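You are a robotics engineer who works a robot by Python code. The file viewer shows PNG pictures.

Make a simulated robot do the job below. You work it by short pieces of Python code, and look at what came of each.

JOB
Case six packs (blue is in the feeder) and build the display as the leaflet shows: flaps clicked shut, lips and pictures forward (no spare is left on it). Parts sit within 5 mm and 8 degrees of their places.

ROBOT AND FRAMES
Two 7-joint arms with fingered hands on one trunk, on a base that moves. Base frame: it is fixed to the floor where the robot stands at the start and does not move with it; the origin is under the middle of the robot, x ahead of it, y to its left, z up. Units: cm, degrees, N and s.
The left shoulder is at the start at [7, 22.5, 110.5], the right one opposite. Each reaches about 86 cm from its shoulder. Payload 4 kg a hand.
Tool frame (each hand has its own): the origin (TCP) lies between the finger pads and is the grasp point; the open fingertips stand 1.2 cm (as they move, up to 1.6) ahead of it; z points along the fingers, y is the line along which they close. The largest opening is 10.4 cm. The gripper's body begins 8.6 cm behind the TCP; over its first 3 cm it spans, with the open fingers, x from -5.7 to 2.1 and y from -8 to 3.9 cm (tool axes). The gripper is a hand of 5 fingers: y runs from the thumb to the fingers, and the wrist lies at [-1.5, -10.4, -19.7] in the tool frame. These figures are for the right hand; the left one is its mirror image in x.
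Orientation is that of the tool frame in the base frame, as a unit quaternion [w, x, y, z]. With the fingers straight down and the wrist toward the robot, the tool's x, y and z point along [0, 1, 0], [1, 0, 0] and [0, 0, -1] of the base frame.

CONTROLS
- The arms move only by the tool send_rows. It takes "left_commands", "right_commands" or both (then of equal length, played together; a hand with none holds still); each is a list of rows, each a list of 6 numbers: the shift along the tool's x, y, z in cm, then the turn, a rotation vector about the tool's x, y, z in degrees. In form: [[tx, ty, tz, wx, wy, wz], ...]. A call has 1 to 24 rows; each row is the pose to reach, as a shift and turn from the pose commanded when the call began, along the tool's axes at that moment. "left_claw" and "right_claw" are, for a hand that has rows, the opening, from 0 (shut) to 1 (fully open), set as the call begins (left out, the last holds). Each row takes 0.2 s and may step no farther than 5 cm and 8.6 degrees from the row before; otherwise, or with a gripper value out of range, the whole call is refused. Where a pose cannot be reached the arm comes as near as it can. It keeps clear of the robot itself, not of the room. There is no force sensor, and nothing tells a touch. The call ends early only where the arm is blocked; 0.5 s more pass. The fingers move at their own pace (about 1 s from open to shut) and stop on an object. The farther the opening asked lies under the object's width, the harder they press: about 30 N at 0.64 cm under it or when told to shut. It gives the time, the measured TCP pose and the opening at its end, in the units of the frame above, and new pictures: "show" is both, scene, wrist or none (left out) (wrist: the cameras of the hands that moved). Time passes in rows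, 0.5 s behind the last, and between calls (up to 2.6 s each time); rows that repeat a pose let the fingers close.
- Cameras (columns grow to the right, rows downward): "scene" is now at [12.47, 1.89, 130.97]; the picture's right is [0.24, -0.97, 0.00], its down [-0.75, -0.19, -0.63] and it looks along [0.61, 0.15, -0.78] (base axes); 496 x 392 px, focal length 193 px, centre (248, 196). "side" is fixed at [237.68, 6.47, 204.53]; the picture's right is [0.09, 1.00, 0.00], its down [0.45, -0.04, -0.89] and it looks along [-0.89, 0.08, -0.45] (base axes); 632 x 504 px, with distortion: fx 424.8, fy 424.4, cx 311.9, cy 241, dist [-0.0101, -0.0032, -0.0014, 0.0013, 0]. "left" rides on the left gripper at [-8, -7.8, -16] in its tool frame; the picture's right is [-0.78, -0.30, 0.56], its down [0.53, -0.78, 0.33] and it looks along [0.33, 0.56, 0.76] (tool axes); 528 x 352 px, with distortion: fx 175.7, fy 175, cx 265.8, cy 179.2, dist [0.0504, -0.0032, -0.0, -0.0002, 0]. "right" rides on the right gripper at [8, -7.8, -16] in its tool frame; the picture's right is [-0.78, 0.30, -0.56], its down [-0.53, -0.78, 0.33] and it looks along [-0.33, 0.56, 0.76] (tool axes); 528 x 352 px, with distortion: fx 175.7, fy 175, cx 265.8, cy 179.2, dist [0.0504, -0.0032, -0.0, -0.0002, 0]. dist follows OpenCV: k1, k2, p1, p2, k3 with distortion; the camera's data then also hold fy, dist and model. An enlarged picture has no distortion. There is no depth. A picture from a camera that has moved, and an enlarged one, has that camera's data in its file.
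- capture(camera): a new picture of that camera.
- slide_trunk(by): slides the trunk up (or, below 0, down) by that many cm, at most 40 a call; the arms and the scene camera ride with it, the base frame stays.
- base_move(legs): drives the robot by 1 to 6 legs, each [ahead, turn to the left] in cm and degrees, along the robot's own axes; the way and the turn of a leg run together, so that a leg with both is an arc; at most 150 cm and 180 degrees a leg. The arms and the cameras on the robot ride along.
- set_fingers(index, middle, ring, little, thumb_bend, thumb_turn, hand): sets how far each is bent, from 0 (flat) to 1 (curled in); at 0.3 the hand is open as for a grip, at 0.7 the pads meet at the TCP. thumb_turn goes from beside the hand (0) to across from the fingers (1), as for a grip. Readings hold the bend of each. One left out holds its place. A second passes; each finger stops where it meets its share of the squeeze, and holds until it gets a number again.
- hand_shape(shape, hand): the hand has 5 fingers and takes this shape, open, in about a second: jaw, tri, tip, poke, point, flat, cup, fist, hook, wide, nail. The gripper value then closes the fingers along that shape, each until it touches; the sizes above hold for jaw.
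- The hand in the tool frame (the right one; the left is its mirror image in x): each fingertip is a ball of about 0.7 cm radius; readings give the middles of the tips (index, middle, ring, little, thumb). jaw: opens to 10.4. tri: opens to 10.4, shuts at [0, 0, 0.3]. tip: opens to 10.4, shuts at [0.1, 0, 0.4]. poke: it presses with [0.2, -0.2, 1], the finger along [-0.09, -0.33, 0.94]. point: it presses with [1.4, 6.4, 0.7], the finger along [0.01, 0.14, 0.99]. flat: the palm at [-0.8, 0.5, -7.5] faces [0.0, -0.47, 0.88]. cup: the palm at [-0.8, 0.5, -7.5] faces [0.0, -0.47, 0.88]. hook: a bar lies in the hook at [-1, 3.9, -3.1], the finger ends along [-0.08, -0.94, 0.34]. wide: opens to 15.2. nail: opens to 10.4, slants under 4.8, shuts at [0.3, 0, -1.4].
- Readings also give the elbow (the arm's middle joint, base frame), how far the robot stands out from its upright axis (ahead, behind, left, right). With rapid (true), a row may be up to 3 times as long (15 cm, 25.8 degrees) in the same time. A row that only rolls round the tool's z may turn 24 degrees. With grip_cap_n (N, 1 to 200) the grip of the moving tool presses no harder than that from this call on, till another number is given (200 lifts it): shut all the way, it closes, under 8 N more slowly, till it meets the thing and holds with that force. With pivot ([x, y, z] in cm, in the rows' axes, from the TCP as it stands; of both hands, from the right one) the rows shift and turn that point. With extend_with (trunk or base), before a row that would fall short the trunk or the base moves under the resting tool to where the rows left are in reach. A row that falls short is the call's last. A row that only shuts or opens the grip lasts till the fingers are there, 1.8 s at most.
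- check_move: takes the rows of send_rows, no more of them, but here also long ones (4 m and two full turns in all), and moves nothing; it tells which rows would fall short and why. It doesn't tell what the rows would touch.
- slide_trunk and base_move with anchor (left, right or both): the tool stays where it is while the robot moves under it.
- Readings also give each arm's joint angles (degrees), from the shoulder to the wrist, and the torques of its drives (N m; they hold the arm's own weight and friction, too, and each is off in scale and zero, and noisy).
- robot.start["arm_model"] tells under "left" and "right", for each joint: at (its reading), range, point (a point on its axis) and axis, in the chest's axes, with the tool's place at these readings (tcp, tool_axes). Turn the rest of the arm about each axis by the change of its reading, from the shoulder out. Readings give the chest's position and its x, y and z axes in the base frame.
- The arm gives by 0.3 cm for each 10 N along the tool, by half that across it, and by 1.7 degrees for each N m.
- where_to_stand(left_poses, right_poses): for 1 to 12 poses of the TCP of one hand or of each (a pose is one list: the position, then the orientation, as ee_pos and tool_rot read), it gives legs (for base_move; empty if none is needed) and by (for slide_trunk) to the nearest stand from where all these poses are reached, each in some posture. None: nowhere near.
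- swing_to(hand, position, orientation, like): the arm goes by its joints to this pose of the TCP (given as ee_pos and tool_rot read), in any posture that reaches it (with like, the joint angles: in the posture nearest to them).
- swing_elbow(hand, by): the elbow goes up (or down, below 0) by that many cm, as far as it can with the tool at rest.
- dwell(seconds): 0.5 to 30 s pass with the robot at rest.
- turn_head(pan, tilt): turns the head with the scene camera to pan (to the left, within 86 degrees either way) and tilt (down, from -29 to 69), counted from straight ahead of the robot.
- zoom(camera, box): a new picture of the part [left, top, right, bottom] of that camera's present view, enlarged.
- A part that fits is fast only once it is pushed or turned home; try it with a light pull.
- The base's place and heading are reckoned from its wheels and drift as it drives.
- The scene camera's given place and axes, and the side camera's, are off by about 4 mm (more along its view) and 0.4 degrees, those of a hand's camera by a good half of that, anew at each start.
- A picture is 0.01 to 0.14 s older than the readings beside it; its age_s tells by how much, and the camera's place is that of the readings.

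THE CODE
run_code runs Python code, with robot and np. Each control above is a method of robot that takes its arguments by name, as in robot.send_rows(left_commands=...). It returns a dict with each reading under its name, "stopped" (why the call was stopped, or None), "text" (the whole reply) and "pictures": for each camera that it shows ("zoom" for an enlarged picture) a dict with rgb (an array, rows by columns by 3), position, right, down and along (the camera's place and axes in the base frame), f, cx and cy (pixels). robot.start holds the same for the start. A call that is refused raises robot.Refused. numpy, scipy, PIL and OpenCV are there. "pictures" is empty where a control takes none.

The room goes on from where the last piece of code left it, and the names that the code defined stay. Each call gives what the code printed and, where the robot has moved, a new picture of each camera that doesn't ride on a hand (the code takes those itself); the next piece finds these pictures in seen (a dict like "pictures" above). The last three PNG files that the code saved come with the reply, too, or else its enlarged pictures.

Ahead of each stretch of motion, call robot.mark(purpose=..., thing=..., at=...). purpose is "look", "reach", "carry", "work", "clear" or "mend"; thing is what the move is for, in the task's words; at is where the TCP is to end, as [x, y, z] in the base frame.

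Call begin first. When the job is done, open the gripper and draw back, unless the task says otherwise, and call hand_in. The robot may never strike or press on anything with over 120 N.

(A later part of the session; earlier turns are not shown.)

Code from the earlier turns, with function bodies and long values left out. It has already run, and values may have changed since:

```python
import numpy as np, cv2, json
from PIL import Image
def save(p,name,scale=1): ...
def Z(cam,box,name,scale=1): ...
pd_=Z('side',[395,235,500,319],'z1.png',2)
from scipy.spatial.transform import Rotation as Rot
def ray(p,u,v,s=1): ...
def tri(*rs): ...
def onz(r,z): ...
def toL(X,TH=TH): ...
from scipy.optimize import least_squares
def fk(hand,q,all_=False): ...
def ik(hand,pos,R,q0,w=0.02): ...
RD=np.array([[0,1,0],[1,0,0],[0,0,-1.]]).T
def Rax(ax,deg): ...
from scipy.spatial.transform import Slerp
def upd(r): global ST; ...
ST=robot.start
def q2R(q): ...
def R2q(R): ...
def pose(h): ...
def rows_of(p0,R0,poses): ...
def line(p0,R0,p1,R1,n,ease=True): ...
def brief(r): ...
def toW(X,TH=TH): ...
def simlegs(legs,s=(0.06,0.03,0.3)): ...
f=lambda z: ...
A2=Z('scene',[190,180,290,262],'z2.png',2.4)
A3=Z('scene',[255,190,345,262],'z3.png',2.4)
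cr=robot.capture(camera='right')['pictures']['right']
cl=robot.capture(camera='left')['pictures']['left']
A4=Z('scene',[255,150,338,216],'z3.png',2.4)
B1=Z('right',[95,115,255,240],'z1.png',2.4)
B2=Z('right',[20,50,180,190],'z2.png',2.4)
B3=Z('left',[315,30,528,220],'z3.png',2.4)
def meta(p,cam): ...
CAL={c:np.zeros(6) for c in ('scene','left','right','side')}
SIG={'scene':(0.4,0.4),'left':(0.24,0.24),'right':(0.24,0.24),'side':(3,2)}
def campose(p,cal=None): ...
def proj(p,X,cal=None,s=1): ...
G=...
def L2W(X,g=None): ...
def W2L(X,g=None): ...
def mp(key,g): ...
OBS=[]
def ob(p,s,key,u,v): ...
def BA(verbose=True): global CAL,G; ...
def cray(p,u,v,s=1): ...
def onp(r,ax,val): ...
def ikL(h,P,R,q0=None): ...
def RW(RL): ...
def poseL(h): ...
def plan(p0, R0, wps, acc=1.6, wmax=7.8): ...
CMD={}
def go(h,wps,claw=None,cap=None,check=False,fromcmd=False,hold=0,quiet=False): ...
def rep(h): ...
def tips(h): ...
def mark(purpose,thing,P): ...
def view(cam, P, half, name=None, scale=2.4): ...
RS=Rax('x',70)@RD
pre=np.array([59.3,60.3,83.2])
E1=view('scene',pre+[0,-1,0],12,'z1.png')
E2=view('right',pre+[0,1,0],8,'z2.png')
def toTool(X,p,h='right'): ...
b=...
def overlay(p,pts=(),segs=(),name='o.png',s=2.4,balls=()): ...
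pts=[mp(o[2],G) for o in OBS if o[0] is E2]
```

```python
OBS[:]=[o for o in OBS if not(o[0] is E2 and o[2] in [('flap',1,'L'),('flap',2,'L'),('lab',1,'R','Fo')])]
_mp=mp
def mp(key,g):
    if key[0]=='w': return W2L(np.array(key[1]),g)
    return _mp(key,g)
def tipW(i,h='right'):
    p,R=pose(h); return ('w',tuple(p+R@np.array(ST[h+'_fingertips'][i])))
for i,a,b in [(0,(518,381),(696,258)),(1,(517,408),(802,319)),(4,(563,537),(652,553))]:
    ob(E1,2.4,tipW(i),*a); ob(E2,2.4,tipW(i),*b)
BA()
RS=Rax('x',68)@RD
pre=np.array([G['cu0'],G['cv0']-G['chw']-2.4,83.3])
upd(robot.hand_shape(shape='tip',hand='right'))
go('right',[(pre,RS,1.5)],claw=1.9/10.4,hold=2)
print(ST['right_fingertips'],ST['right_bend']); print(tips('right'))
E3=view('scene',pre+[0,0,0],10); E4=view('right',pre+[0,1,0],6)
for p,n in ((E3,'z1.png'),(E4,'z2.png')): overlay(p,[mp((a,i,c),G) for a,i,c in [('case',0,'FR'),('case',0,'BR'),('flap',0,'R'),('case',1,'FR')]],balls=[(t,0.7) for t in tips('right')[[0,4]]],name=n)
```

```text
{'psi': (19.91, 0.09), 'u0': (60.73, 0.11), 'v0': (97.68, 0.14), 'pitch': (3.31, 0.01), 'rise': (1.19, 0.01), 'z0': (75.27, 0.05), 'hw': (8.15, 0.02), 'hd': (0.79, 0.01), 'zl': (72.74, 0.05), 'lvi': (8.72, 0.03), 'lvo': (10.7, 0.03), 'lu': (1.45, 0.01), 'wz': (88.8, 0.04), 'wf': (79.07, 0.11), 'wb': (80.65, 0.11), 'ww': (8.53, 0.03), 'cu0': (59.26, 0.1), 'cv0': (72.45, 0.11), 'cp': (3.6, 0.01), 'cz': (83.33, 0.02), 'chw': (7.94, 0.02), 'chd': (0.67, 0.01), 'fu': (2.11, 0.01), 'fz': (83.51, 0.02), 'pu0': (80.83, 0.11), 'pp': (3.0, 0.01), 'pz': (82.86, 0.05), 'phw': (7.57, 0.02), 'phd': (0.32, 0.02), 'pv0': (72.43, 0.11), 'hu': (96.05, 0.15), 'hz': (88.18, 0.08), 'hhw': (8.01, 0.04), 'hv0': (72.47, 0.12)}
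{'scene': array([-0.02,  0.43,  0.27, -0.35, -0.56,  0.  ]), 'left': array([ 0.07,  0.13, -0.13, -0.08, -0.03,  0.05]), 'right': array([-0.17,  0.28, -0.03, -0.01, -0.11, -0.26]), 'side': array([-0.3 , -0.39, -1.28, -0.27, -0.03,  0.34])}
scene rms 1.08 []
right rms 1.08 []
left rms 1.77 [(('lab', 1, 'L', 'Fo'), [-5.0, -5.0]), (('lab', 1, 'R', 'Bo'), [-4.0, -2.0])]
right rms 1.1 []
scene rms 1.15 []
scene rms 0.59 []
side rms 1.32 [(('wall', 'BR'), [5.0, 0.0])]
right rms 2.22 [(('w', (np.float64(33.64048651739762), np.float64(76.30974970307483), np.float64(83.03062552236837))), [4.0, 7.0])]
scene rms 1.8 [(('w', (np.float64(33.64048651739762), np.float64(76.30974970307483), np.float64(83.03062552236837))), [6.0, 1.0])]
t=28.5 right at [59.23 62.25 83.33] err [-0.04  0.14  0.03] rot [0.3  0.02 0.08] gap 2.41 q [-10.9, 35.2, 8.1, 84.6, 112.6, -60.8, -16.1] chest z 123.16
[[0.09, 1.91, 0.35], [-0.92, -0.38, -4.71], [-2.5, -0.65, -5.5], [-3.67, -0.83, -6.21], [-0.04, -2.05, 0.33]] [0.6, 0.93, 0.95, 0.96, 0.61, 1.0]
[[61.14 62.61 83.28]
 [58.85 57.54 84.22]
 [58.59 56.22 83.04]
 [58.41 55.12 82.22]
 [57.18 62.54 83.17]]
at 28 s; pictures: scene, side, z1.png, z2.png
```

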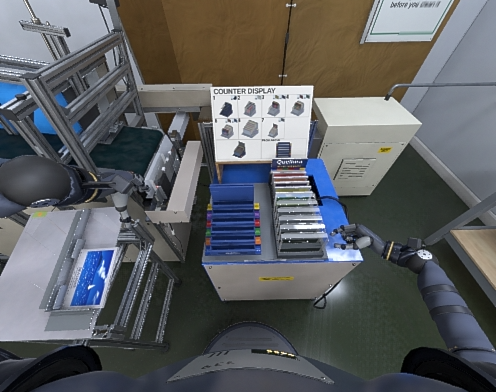

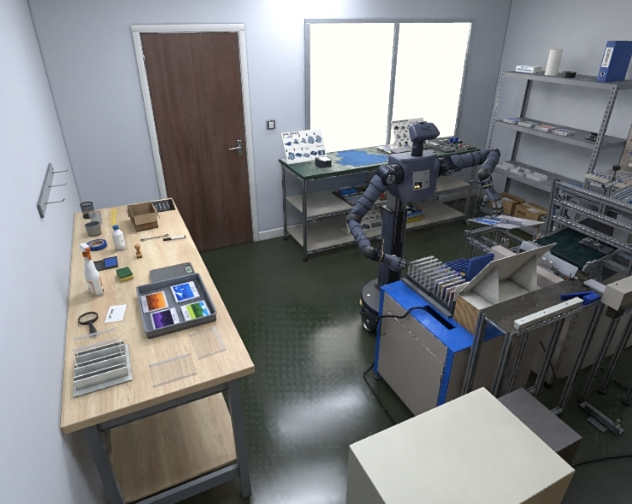

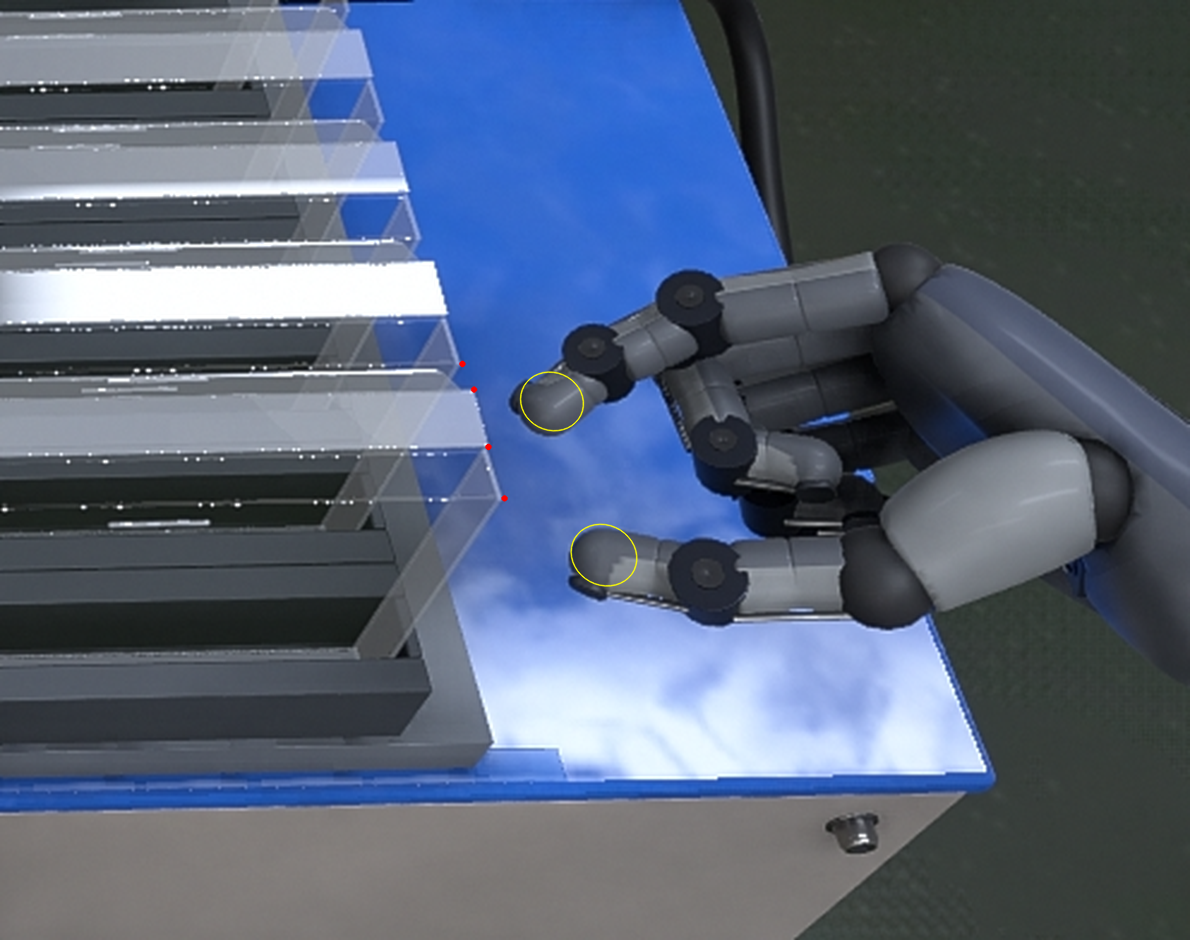

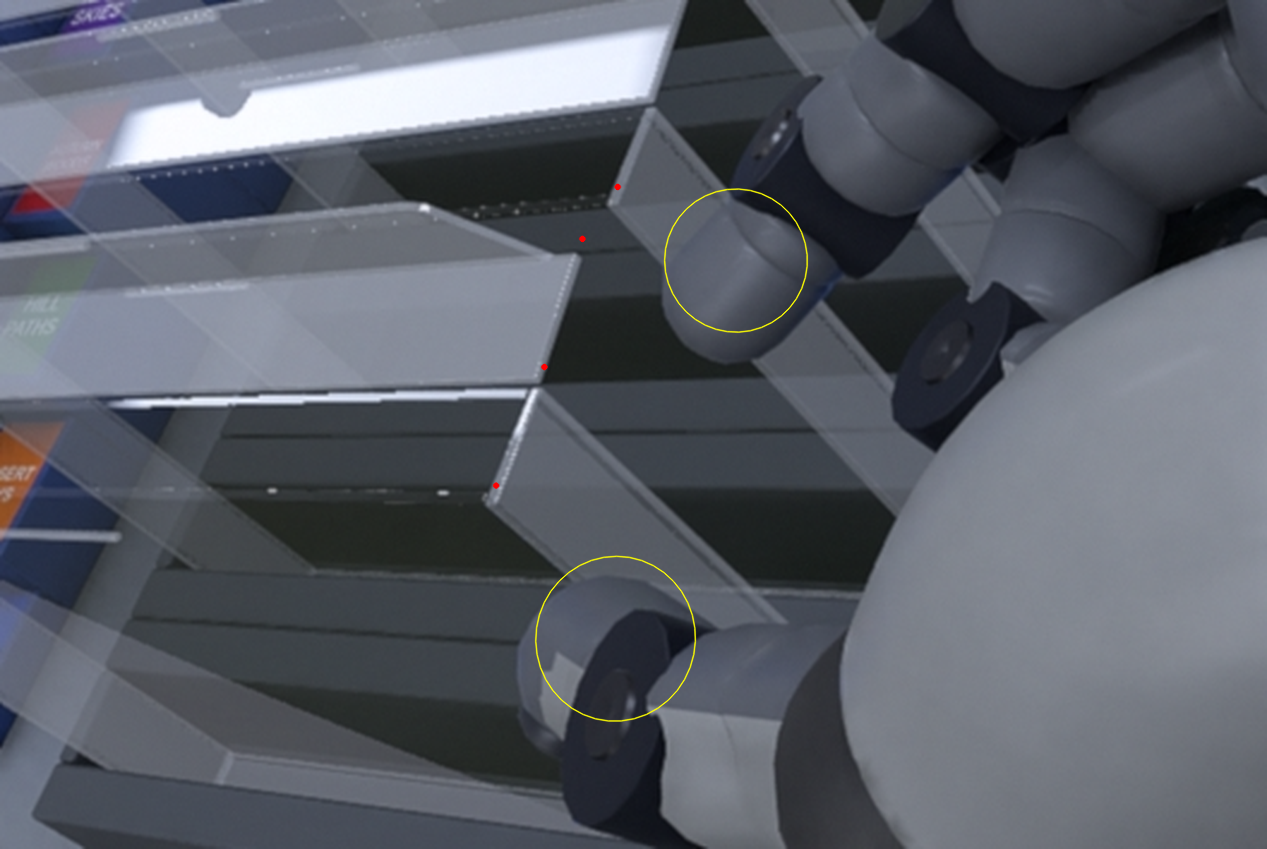

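```python
def relcam(p,h='right'):
    P,R=p['tcp'][h]; o=W2L(p['position']); Rc=Rax('z',-G['psi'])@np.array([p['right'],p['down'],p['along']]).T
    return (o-P)@R,(R.T@Rc).T.round(3)
print(relcam(E4))
r=robot.capture(camera='right'); print(r.keys()); print(r['text'])
print(r['pictures']['right']['position'],E4['position'])
```

```text
(array([  8.06,  -7.95, -15.86]), array([[-0.78,  0.3 , -0.56],
       [-0.54, -0.78,  0.33],
       [-0.34,  0.55,  0.76]]))
dict_keys(['stopped', 'text', 'taken', 'pictures'])
taken
[31.04 64.94 96.69] [31.04 64.94 96.69]
at 28 s; pictures: none, as the robot has not moved
```

```python
for p in (A2,A4,E1,E3,seen['scene']): print(np.array(p['position']).round(3).tolist(),np.array(p['along']).round(4).tolist(),np.array(p['right']).round(4).tolist())
cl2=robot.capture(camera='left')['pictures']['left']
for p in (cl,B3,cl2): print(np.array(p['position']).round(3).tolist(),np.array(p['along']).round(4).tolist())
print(ST['left_ee_pos'],ST['left_tool_rot'],ST['chest position'],ST['robot x, y, heading'])
E2['tcp']=E2['tcp']; 
Gs=dict(G); G['psi']=19.74; print(relcam(E2)); G=Gs
def relcamW(p,pos,q):
    R=q2R(q); return (np.array(p['position'])-pos)@R,(R.T@np.array([p['right'],p['down'],p['along']]).T).T.round(4).tolist()
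print(relcamW(cr,[33.02, 78.26, 103.98],[0.0, 0.585, 0.811, 0.0]))
print(relcamW(cl,[15.06, 133.21, 104.18],[0.0, 0.585, 0.811, 0.0]))
print(relcamW(cl2,ST['left_ee_pos'],ST['left_tool_rot']))
print(relcamW(E4,ST['right_ee_pos'],ST['right_tool_rot']))
```

```text
[-3.69, 96.51, 143.81] [0.6098, 0.2036, -0.766] [0.3168, -0.9485, 0.0]
[-3.69, 96.51, 143.81] [0.6098, 0.2036, -0.766] [0.3168, -0.9485, 0.0]
[-3.69, 96.51, 143.82] [0.6098, 0.2036, -0.766] [0.3167, -0.9485, 0.0]
[-3.7, 96.52, 143.82] [0.6098, 0.2035, -0.7659] [0.3167, -0.9485, 0.0001]
[-3.7, 96.52, 143.82] [0.6098, 0.2035, -0.7659] [0.3167, -0.9485, 0.0001]
[10.24, 123.09, 119.89] [0.422, 0.4914, -0.7618]
[10.24, 123.09, 119.89] [0.422, 0.4914, -0.7618]
[10.23, 123.1, 119.89] [0.4221, 0.4914, -0.7618]
[15.1, 133.19, 104.17] [0.0, 0.585, 0.811, 0.0] [-15.79, 92.41, 123.16] [-15.77, 92.43, 18.3]
(array([  8.16,  -7.8 , -15.96]), array([[-0.78,  0.3 , -0.56],
       [-0.54, -0.78,  0.33],
       [-0.33,  0.56,  0.76]]))
(array([  8.13,  -7.74, -15.95]), [[-0.7765, 0.2952, -0.5567], [-0.5345, -0.7765, 0.3336], [-0.3337, 0.5565, 0.7608]])
(array([ -8.08,  -7.77, -15.71]), [[-0.7768, -0.2962, 0.5557], [0.5344, -0.7769, 0.3329], [0.3332, 0.5555, 0.7618]])
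(array([ -8.04,  -7.8 , -15.72]), [[-0.7767, -0.2962, 0.5558], [0.5344, -0.7769, 0.333], [0.3331, 0.5556, 0.7618]])
(array([  8.06,  -7.95, -15.86]), [[-0.775, 0.2971, -0.5577], [-0.5355, -0.7774, 0.3298], [-0.3355, 0.5542, 0.7617]])
at 28 s; pictures: none, as the robot has not moved
```

```python
def orth(R):
    U,_,Vt=np.linalg.svd(R); return U@Vt
MR=orth(np.array([[-0.7765,0.2952,-0.5567],[-0.5345,-0.7765,0.3336],[-0.3337,0.5565,0.7608]]).T); MP=np.array([8,-7.8,-16.])
POS={}; DP={}
def addpose(pid,p,R,campic=None,cmd=None):
    if campic is not None:
        Rc=orth(np.array([campic['right'],campic['down'],campic['along']],float).T)@MR.T
        Rm=Rot.from_matrix([R,Rc]).mean().as_matrix(); pc=np.array(campic['position'])-Rm@MP
        p=(np.array(p)+pc)/2; R=Rm
    POS[pid]=dict(p=np.array(p,float),R=R,cmd=cmd); DP[pid]=np.zeros(6)
def Tpose(pid,dp=None):
    d=(dp or DP)[pid]; return POS[pid]['p']+d[:3],Rot.from_rotvec(np.radians(d[3:])).as_matrix()@POS[pid]['R']
_cur={'dp':None}
def campose(p,cal=None):
    d=(cal or CAL)[p['cam']]
    if 'pid' in p and p['cam']=='right':
        t,Rt=Tpose(p['pid'],_cur['dp']); o=t+Rt@MP; R=Rt@MR
    else:
        R=orth(np.array([p['right'],p['down'],p['along']],float).T); o=np.array(p['position'],float)
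    return o+R@d[:3], R@Rot.from_rotvec(np.radians(d[3:])).as_matrix()
def mp(key,g):
    if key[0]=='tip':
        t,Rt=Tpose(key[1],_cur['dp']); return W2L(t+Rt@np.array(key[2]),g)
    return _mp(key,g)
addpose(0,[33.02,78.26,103.98],q2R([0.0,0.585,0.811,0.0]),cr)
for p in (B1,B2,cr): p['pid']=0
P1,R1=E2['tcp']['right']; addpose(1,Rax('z',19.74)@P1,Rax('z',19.74)@R1,E2); E2['pid']=1
addpose(2,*pose('right'),E4,cmd=(L2W(CMD['right'][0]),RW(CMD['right'][1]))); E4['pid']=2
OBS[:]=[o for o in OBS if o[2][0]!='w']
for t,a,b in [((0.84,1.83,0.4),(518,381),(696,258)),((-0.88,1.92,0.41),(517,408),(802,319)),((-0.05,-1.93,0.34),(563,537),(652,553))]:
    ob(E1,2.4,('tip',1,t),*a); ob(E2,2.4,('tip',1,t),*b)
for t,a,b in [((0.09,1.91,0.35),(550,404),(733,291)),((-0.04,-2.05,0.33),(604,559),(599,658))]:
    ob(E3,2.4,('tip',2,t),*a); ob(E4,2.4,('tip',2,t),*b)
for k,uv in {('case',0,'FR'):(487,502),('case',0,'BR'):(539,387),('flap',0,'R'):(581,255),('case',1,'FR'):(609,205),('case',1,'BR'):(654,106)}.items(): ob(E4,2.4,k,*uv)
def BA(verbose=True):
    global G,CAL,DP
    gk=list(G); ck=list(CAL); pk=sorted({o[0]['pid'] for o in OBS if 'pid' in o[0]}|{o[2][1] for o in OBS if o[2][0]=='tip'}); n1=len(gk); n2=n1+6*len(ck)
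    def un(x): return dict(zip(gk,x[:n1])),{c:x[n1+6*i:n1+6*i+6] for i,c in enumerate(ck)},{**DP,**{c:x[n2+6*i:n2+6*i+6] for i,c in enumerate(pk)}}
    groups={}
    for o in OBS: groups.setdefault(id(o[0]),[]).append(o)
    Wt={k:np.array([(4. if o[0]['cam']!='scene' else 2.) if o[2][0]=='tip' else 1.5 for o in os])[:,None] for k,os in groups.items()}
    def res(x):
        g,cal,dp=un(x); r=[]; _cur['dp']=dp
        for k,os in groups.items():
            X=L2W([mp(o[2],g) for o in os],g); r.append(((proj(os[0][0],X,cal,os[0][1])-np.array([o[3:5] for o in os]))/Wt[k]).ravel())
        for c in ck: r.append(np.r_[cal[c][:3]/SIG[c][0],cal[c][3:]/SIG[c][1]])
        for c in pk: r.append(np.r_[dp[c][:3]/0.07,dp[c][3:]/0.12])
        _cur['dp']=None
        return np.concatenate(r)
    x0=np.r_[[G[k] for k in gk],np.concatenate([CAL[c] for c in ck]),np.concatenate([DP[c] for c in pk])]
    s=least_squares(res,x0,loss='soft_l1',f_scale=2.); G,CAL,DP=un(s.x)
    sd=np.sqrt(np.diag(np.linalg.pinv(s.jac.T@s.jac)))
    if verbose:
        print({k:(round(float(G[k]),2),round(float(e),2)) for k,e in zip(gk,sd)}); print(CAL); print({k:DP[k] for k in pk})
        r=s.fun; i=0
        for k,os in groups.items():
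            rr=r[i:i+2*len(os)].reshape(-1,2)*Wt[k]; i+=2*len(os); print(os[0][0]['cam'],'rms',rr.std().round(2),[(o[2],e.round(0).tolist()) for o,e in zip(os,rr) if np.abs(e).max()>4.5])
CMDW=(L2W(CMD['right'][0]),RW(CMD['right'][1]))
BA()
t,Rt=Tpose(2); print(W2L(t),W2L(CMDW[0]),np.degrees(Rot.from_matrix(Rt@CMDW[1].T).as_rotvec()))
```

```text
{'psi': (19.87, 0.12), 'u0': (60.65, 0.15), 'v0': (97.79, 0.17), 'pitch': (3.31, 0.01), 'rise': (1.19, 0.01), 'z0': (75.31, 0.09), 'hw': (8.15, 0.03), 'hd': (0.79, 0.01), 'zl': (72.78, 0.09), 'lvi': (8.72, 0.03), 'lvo': (10.7, 0.03), 'lu': (1.45, 0.01), 'wz': (88.82, 0.07), 'wf': (79.02, 0.16), 'wb': (80.6, 0.16), 'ww': (8.54, 0.03), 'cu0': (59.2, 0.14), 'cv0': (72.55, 0.14), 'cp': (3.59, 0.01), 'cz': (83.35, 0.06), 'chw': (7.94, 0.02), 'chd': (0.67, 0.01), 'fu': (2.13, 0.01), 'fz': (83.52, 0.06), 'pu0': (80.77, 0.16), 'pp': (3.0, 0.02), 'pz': (82.87, 0.07), 'phw': (7.57, 0.02), 'phd': (0.32, 0.02), 'pv0': (72.54, 0.15), 'hu': (95.98, 0.2), 'hz': (88.2, 0.09), 'hhw': (8.01, 0.04), 'hv0': (72.58, 0.15)}
{'scene': array([-0.1 ,  0.33,  0.23, -0.42, -0.54,  0.03]), 'left': array([-0.01,  0.15, -0.16, -0.1 , -0.02,  0.08]), 'right': array([-0.24,  0.2 , -0.05, -0.05, -0.2 , -0.32]), 'side': array([-0.48, -0.51, -1.26, -0.29,  0.02,  0.35])}
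{0: array([ 0.04, -0.02,  0.05,  0.02,  0.02, -0.06]), 1: array([-0.04,  0.03, -0.03, -0.04, -0.01, -0.04]), 2: array([ 0.02, -0.01, -0.01,  0.02, -0.06,  0.04])}
scene rms 1.08 []
right rms 1.09 []
left rms 1.75 [(('lab', 1, 'L', 'Fo'), [-5.0, -5.0])]
right rms 1.11 []
scene rms 1.16 []
scene rms 0.6 []
side rms 1.37 [(('wall', 'BR'), [5.0, 1.0])]
right rms 2.36 [(('tip', 1, (-0.88, 1.92, 0.41)), [-6.0, -1.0]), (('tip', 1, (-0.05, -1.93, 0.34)), [1.0, 7.0])]
scene rms 1.74 [(('tip', 1, (-0.05, -1.93, 0.34)), [5.0, 1.0])]
scene rms 0.91 []
right rms 3.98 [(('tip', 2, (0.09, 1.91, 0.35)), [-4.0, -5.0]), (('tip', 2, (-0.04, -2.05, 0.33)), [9.0, 8.0])]
[59.11 62.35 83.31] [59.23 62.15 83.3 ] [0.21 0.07 0.2 ]
at 28 s; pictures: none, as the robot has not moved
```

```python
CW={'right':Tpose(2),'left':pose('left')}; LOG=[]
def cmdL(h): return W2L(CW[h][0]),Rax('z',-G['psi'])@CW[h][1]
def go(h,wps,claw=None,cap=None,check=False,hold=0,pre=0,quiet=False):
    p0,R0=cmdL(h)
    ps=plan(p0,R0,wps) if wps else [(p0,R0)]
    ps=[(p0,R0)]*pre+ps+[ps[-1]]*hold
    if check:
        k=max(1,int(np.ceil(len(ps)/23))); sub=ps[k-1::k]+[ps[-1]]
        t=robot.check_move(**{h+'_commands':rows_of(p0,R0,sub)})['text']; print(len(ps),'rows;',t.split('\n')[0]); return 'every row is in reach' in t
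    while ps:
        ch,ps=ps[:24],ps[24:]
        kw={h+'_commands':rows_of(p0,R0,ch)}
        if claw is not None: kw[h+'_claw']=float(claw); claw=None
        if cap is not None: kw['grip_cap_n']=cap; cap=None
        r=upd(robot.send_rows(**kw)); p0,R0=ch[-1]; CW[h]=(L2W(p0),RW(R0))
        if r['stopped']: print('STOPPED',r['stopped'],r['text']); raise RuntimeError('stopped')
    rep(h,quiet)
    return r
def rep(h,quiet=False):
    p,R=poseL(h); pc,Rc=cmdL(h); e=np.r_[p-pc,np.degrees(Rot.from_matrix(R@Rc.T).as_rotvec())]; LOG.append((h,pc,e))
    if not quiet: print(f"t={ST['time']} {h} cmd {pc} err {e} gap {ST[h+'_finger_gap']} q {np.round(ST[h+'_joint angles']).astype(int).tolist()} chest {ST['chest position'][2]}")
def tips(h):
    p,R=cmdL(h); return np.array(ST[h+'_fingertips'])@R.T+p
RS=Rax('x',70)@RD
def caseTCP(u,vc,top,d=0.7,h=1.1): return np.array([u,vc-G['chw']+d,top-h])-0.35*RS[:,2]
g0=caseTCP(G['cu0'],G['cv0'],G['cz']); print(g0)
mark('reach','first case',g0)
go('right',[(g0-1.5*RS[:,2],RS,0.8)],claw=0.15,hold=1)
print(ST['right_fingertips'],ST['right_bend'])
def cpts(i): return [mp((a,i,c),G) for a,c in [('case','FR'),('case','BR'),('flap','R')]]
E5=view('scene',g0,8); E6=view('right',g0,5)
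for p,n in ((E5,'z1.png'),(E6,'z2.png')): overlay(p,cpts(0)+cpts(1),balls=[(t,0.7) for t in tips('right')[[0,4]]],name=n)
```

```text
[59.2  64.98 82.37]
t=29.4 right cmd [59.2  63.57 82.88] err [-0.01 -0.    0.17 -0.47  0.03  0.37] gap 1.36 q [-10, 34, 7, 84, 113, -60, -16] chest 123.17
[[0.07, 1.39, 0.44], [-0.92, -0.38, -4.71], [-2.53, -0.74, -5.6], [-3.73, -0.77, -6.25], [0.01, -1.5, 0.29]] [0.64, 0.93, 0.95, 0.96, 0.64, 1.0]
at 29 s; pictures: scene, side, z1.png, z2.png
```

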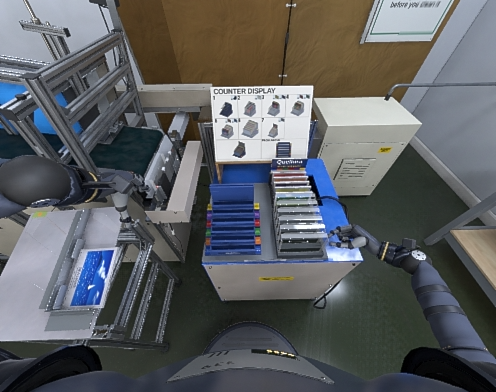

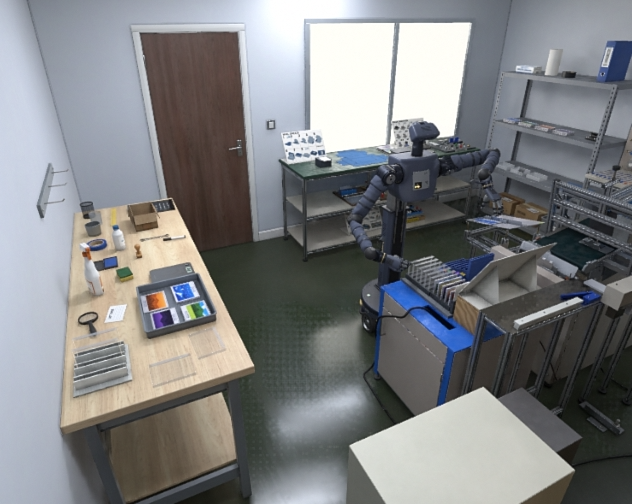

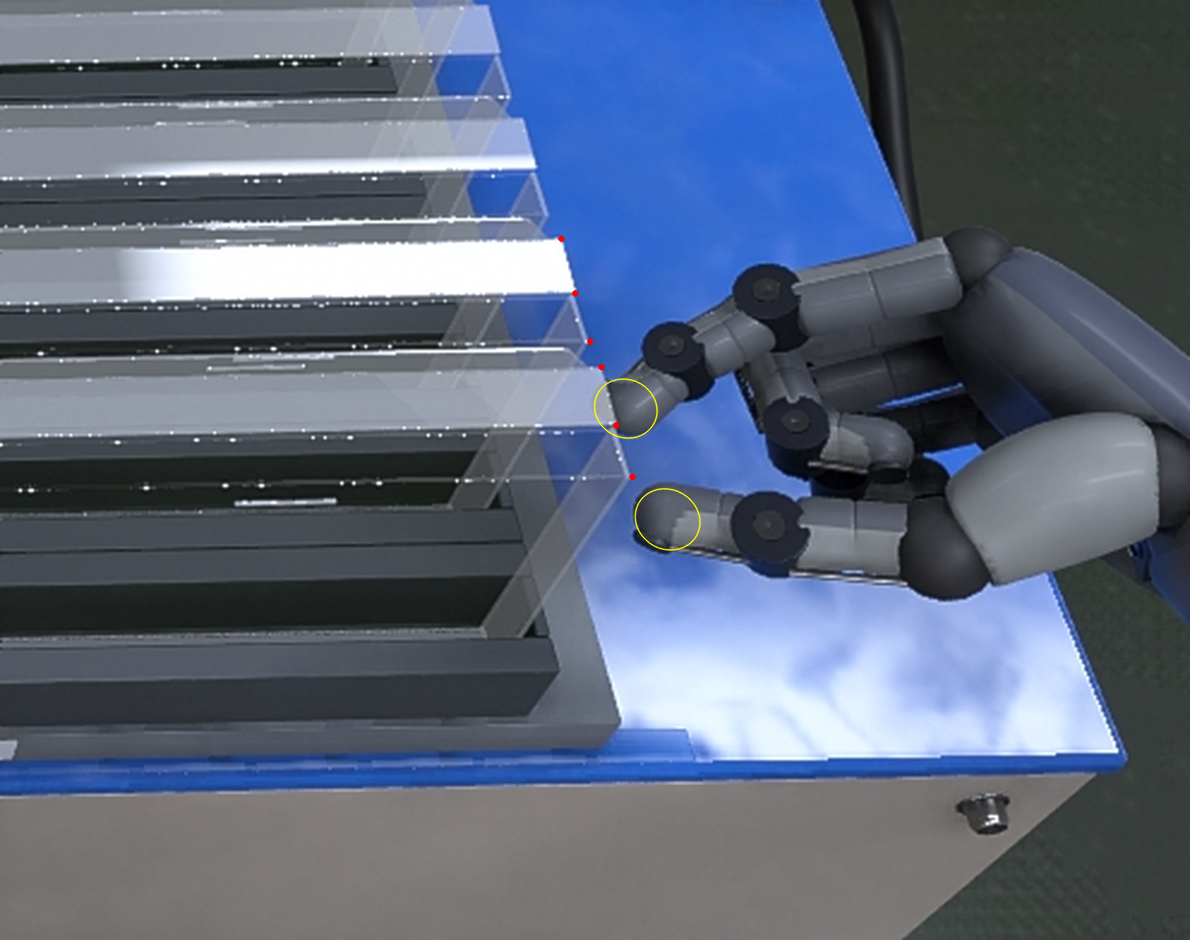

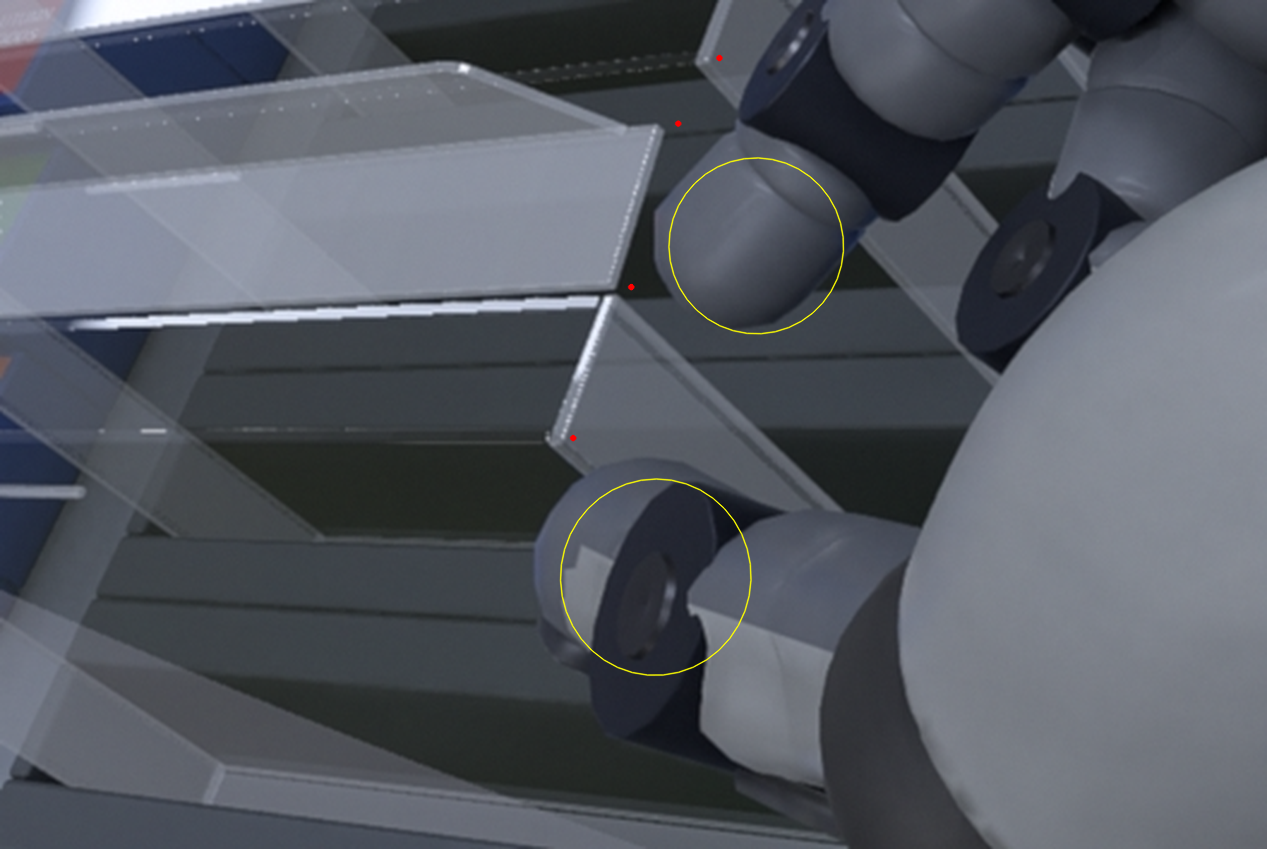

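```python
g0=g0+[-0.07,0,-0.03]
go('right',[(g0,RS,0.6)],claw=0.197,pre=2)
E7=view('right',g0,5,'z1.png')
go('right',[],claw=0,cap=15)
print(ST['right_fingertips'],ST['right_bend'])
E8=view('right',g0,5,'z2.png'); E9=view('scene',g0+[0,6,-3],11,'z3.png')
```

```text
t=30.9 right cmd [59.13 64.98 82.34] err [-0.01 -0.03 -0.05 -0.47  0.03  0.37] gap 1.95 q [-11, 32, 6, 85, 111, -59, -16] chest 123.16
t=32.2 right cmd [59.13 64.98 82.34] err [-0.   -0.05 -0.04 -0.47  0.03  0.37] gap 1.03 q [-11, 32, 6, 85, 112, -59, -16] chest 123.16
[[0.23, 0.98, 0.45], [-0.77, -0.31, -5.32], [-2.43, -0.68, -6.09], [-3.44, -0.76, -6.56], [-0.03, -1.12, 0.18]] [0.67, 0.96, 0.99, 1.0, 0.66, 1.0]
at 32 s; pictures: scene, side, z1.png, z2.png, z3.png
```

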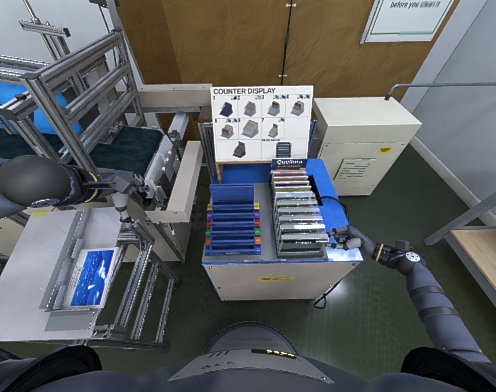

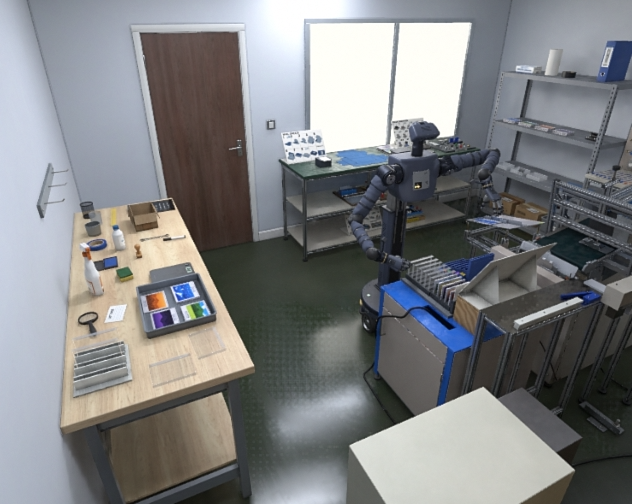

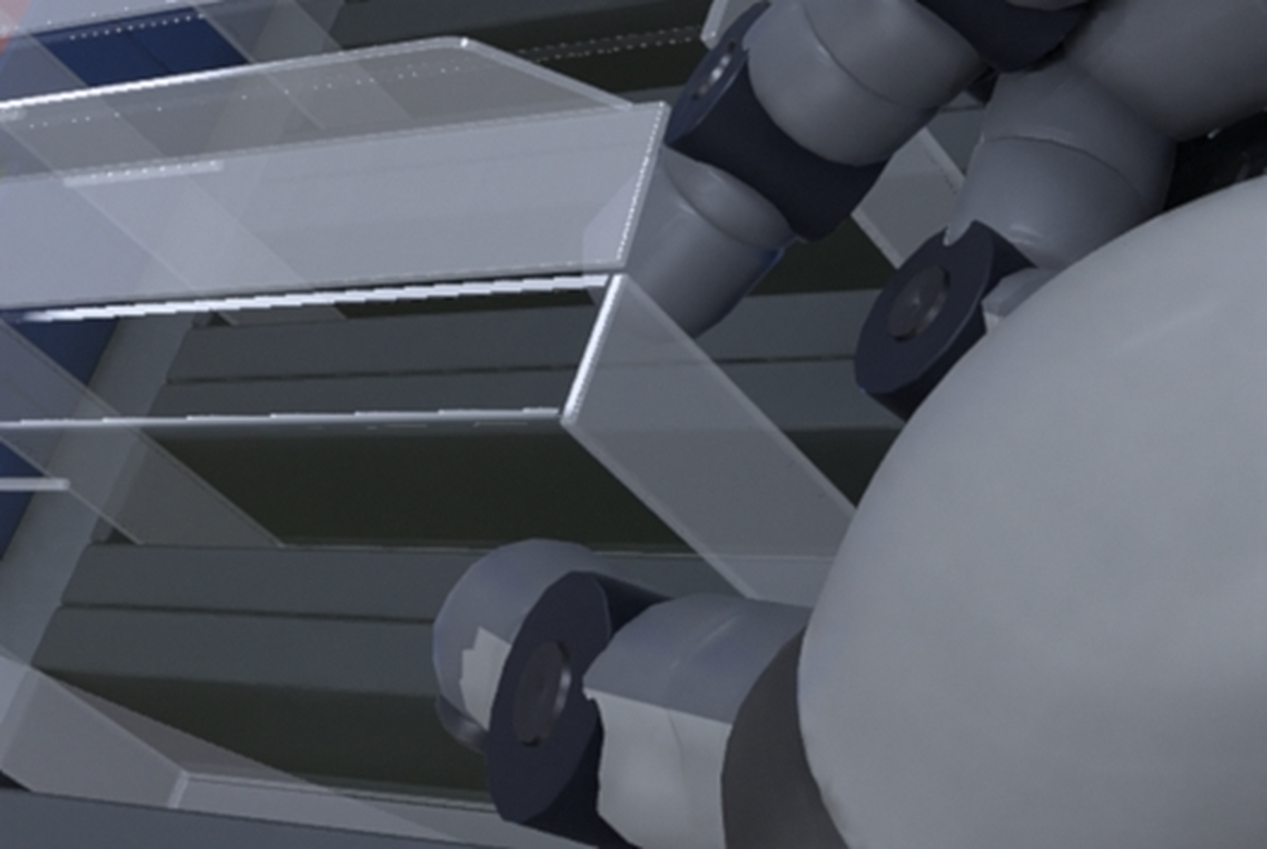

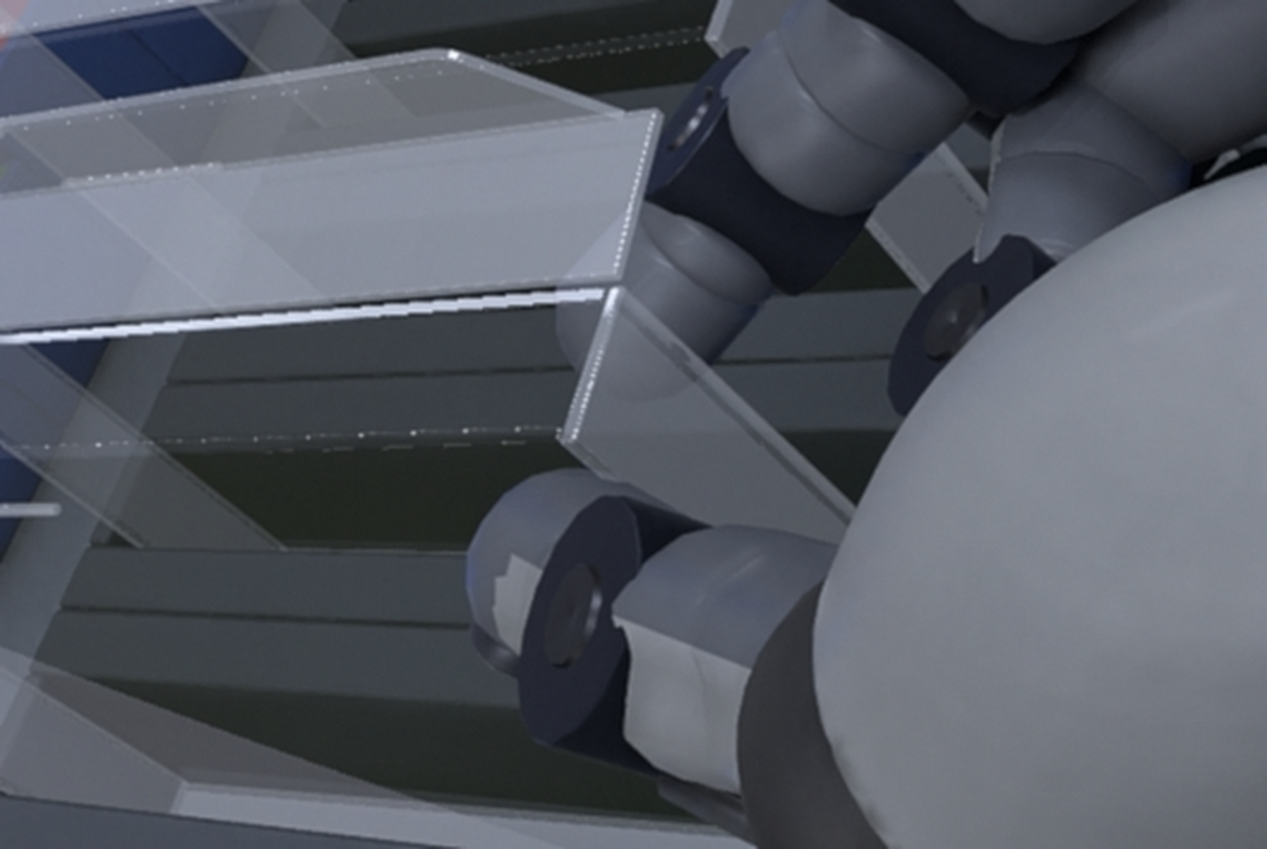

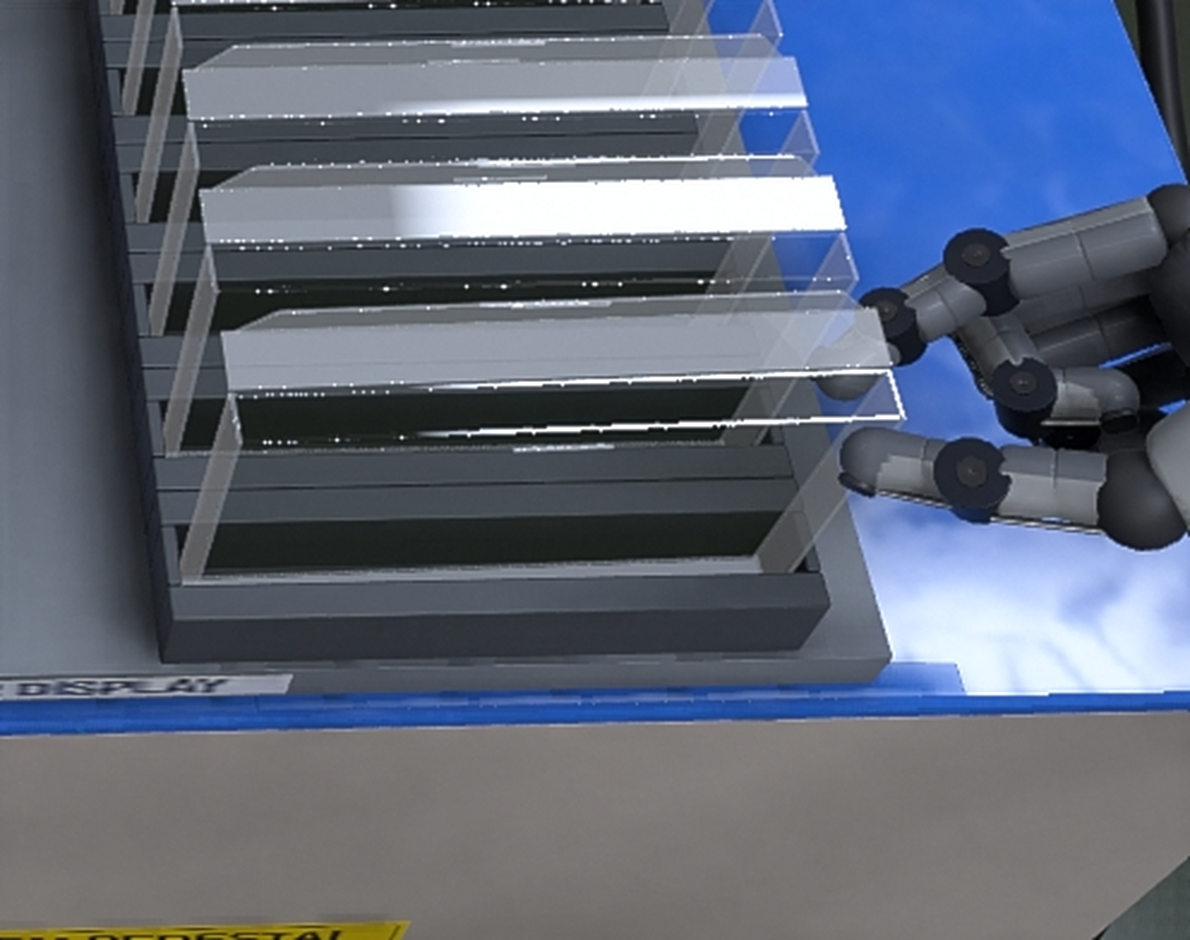

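```python
mark('carry','first case',[77.2,90.2,89.5])
go('right',[(g0+[0,0,3.5],RS,1.0),(g0+[-0.3,0,11.5],RS,2.5)])
print(ST['right_fingertips'])
c=g0+[0,7.5,6.5]
F1=view('scene',c,12,'z1.png'); F2=view('right',c,13,'z2.png'); F3=view('side',c,12,'z3.png',2)
```

```text
t=34.3 right cmd [58.83 64.98 93.84] err [ 0.06  0.22 -0.12 -0.18  0.28  0.07] gap 0.99 q [-16, 42, 12, 105, 111, -54, 3] chest 123.17
[[0.06, 1.03, 0.4], [-0.79, -0.13, -5.92], [-2.52, -0.39, -6.61], [-3.7, -0.46, -6.94], [0.48, -1.13, 0.25]]
at 34 s; pictures: scene, side, z1.png, z2.png, z3.png
```

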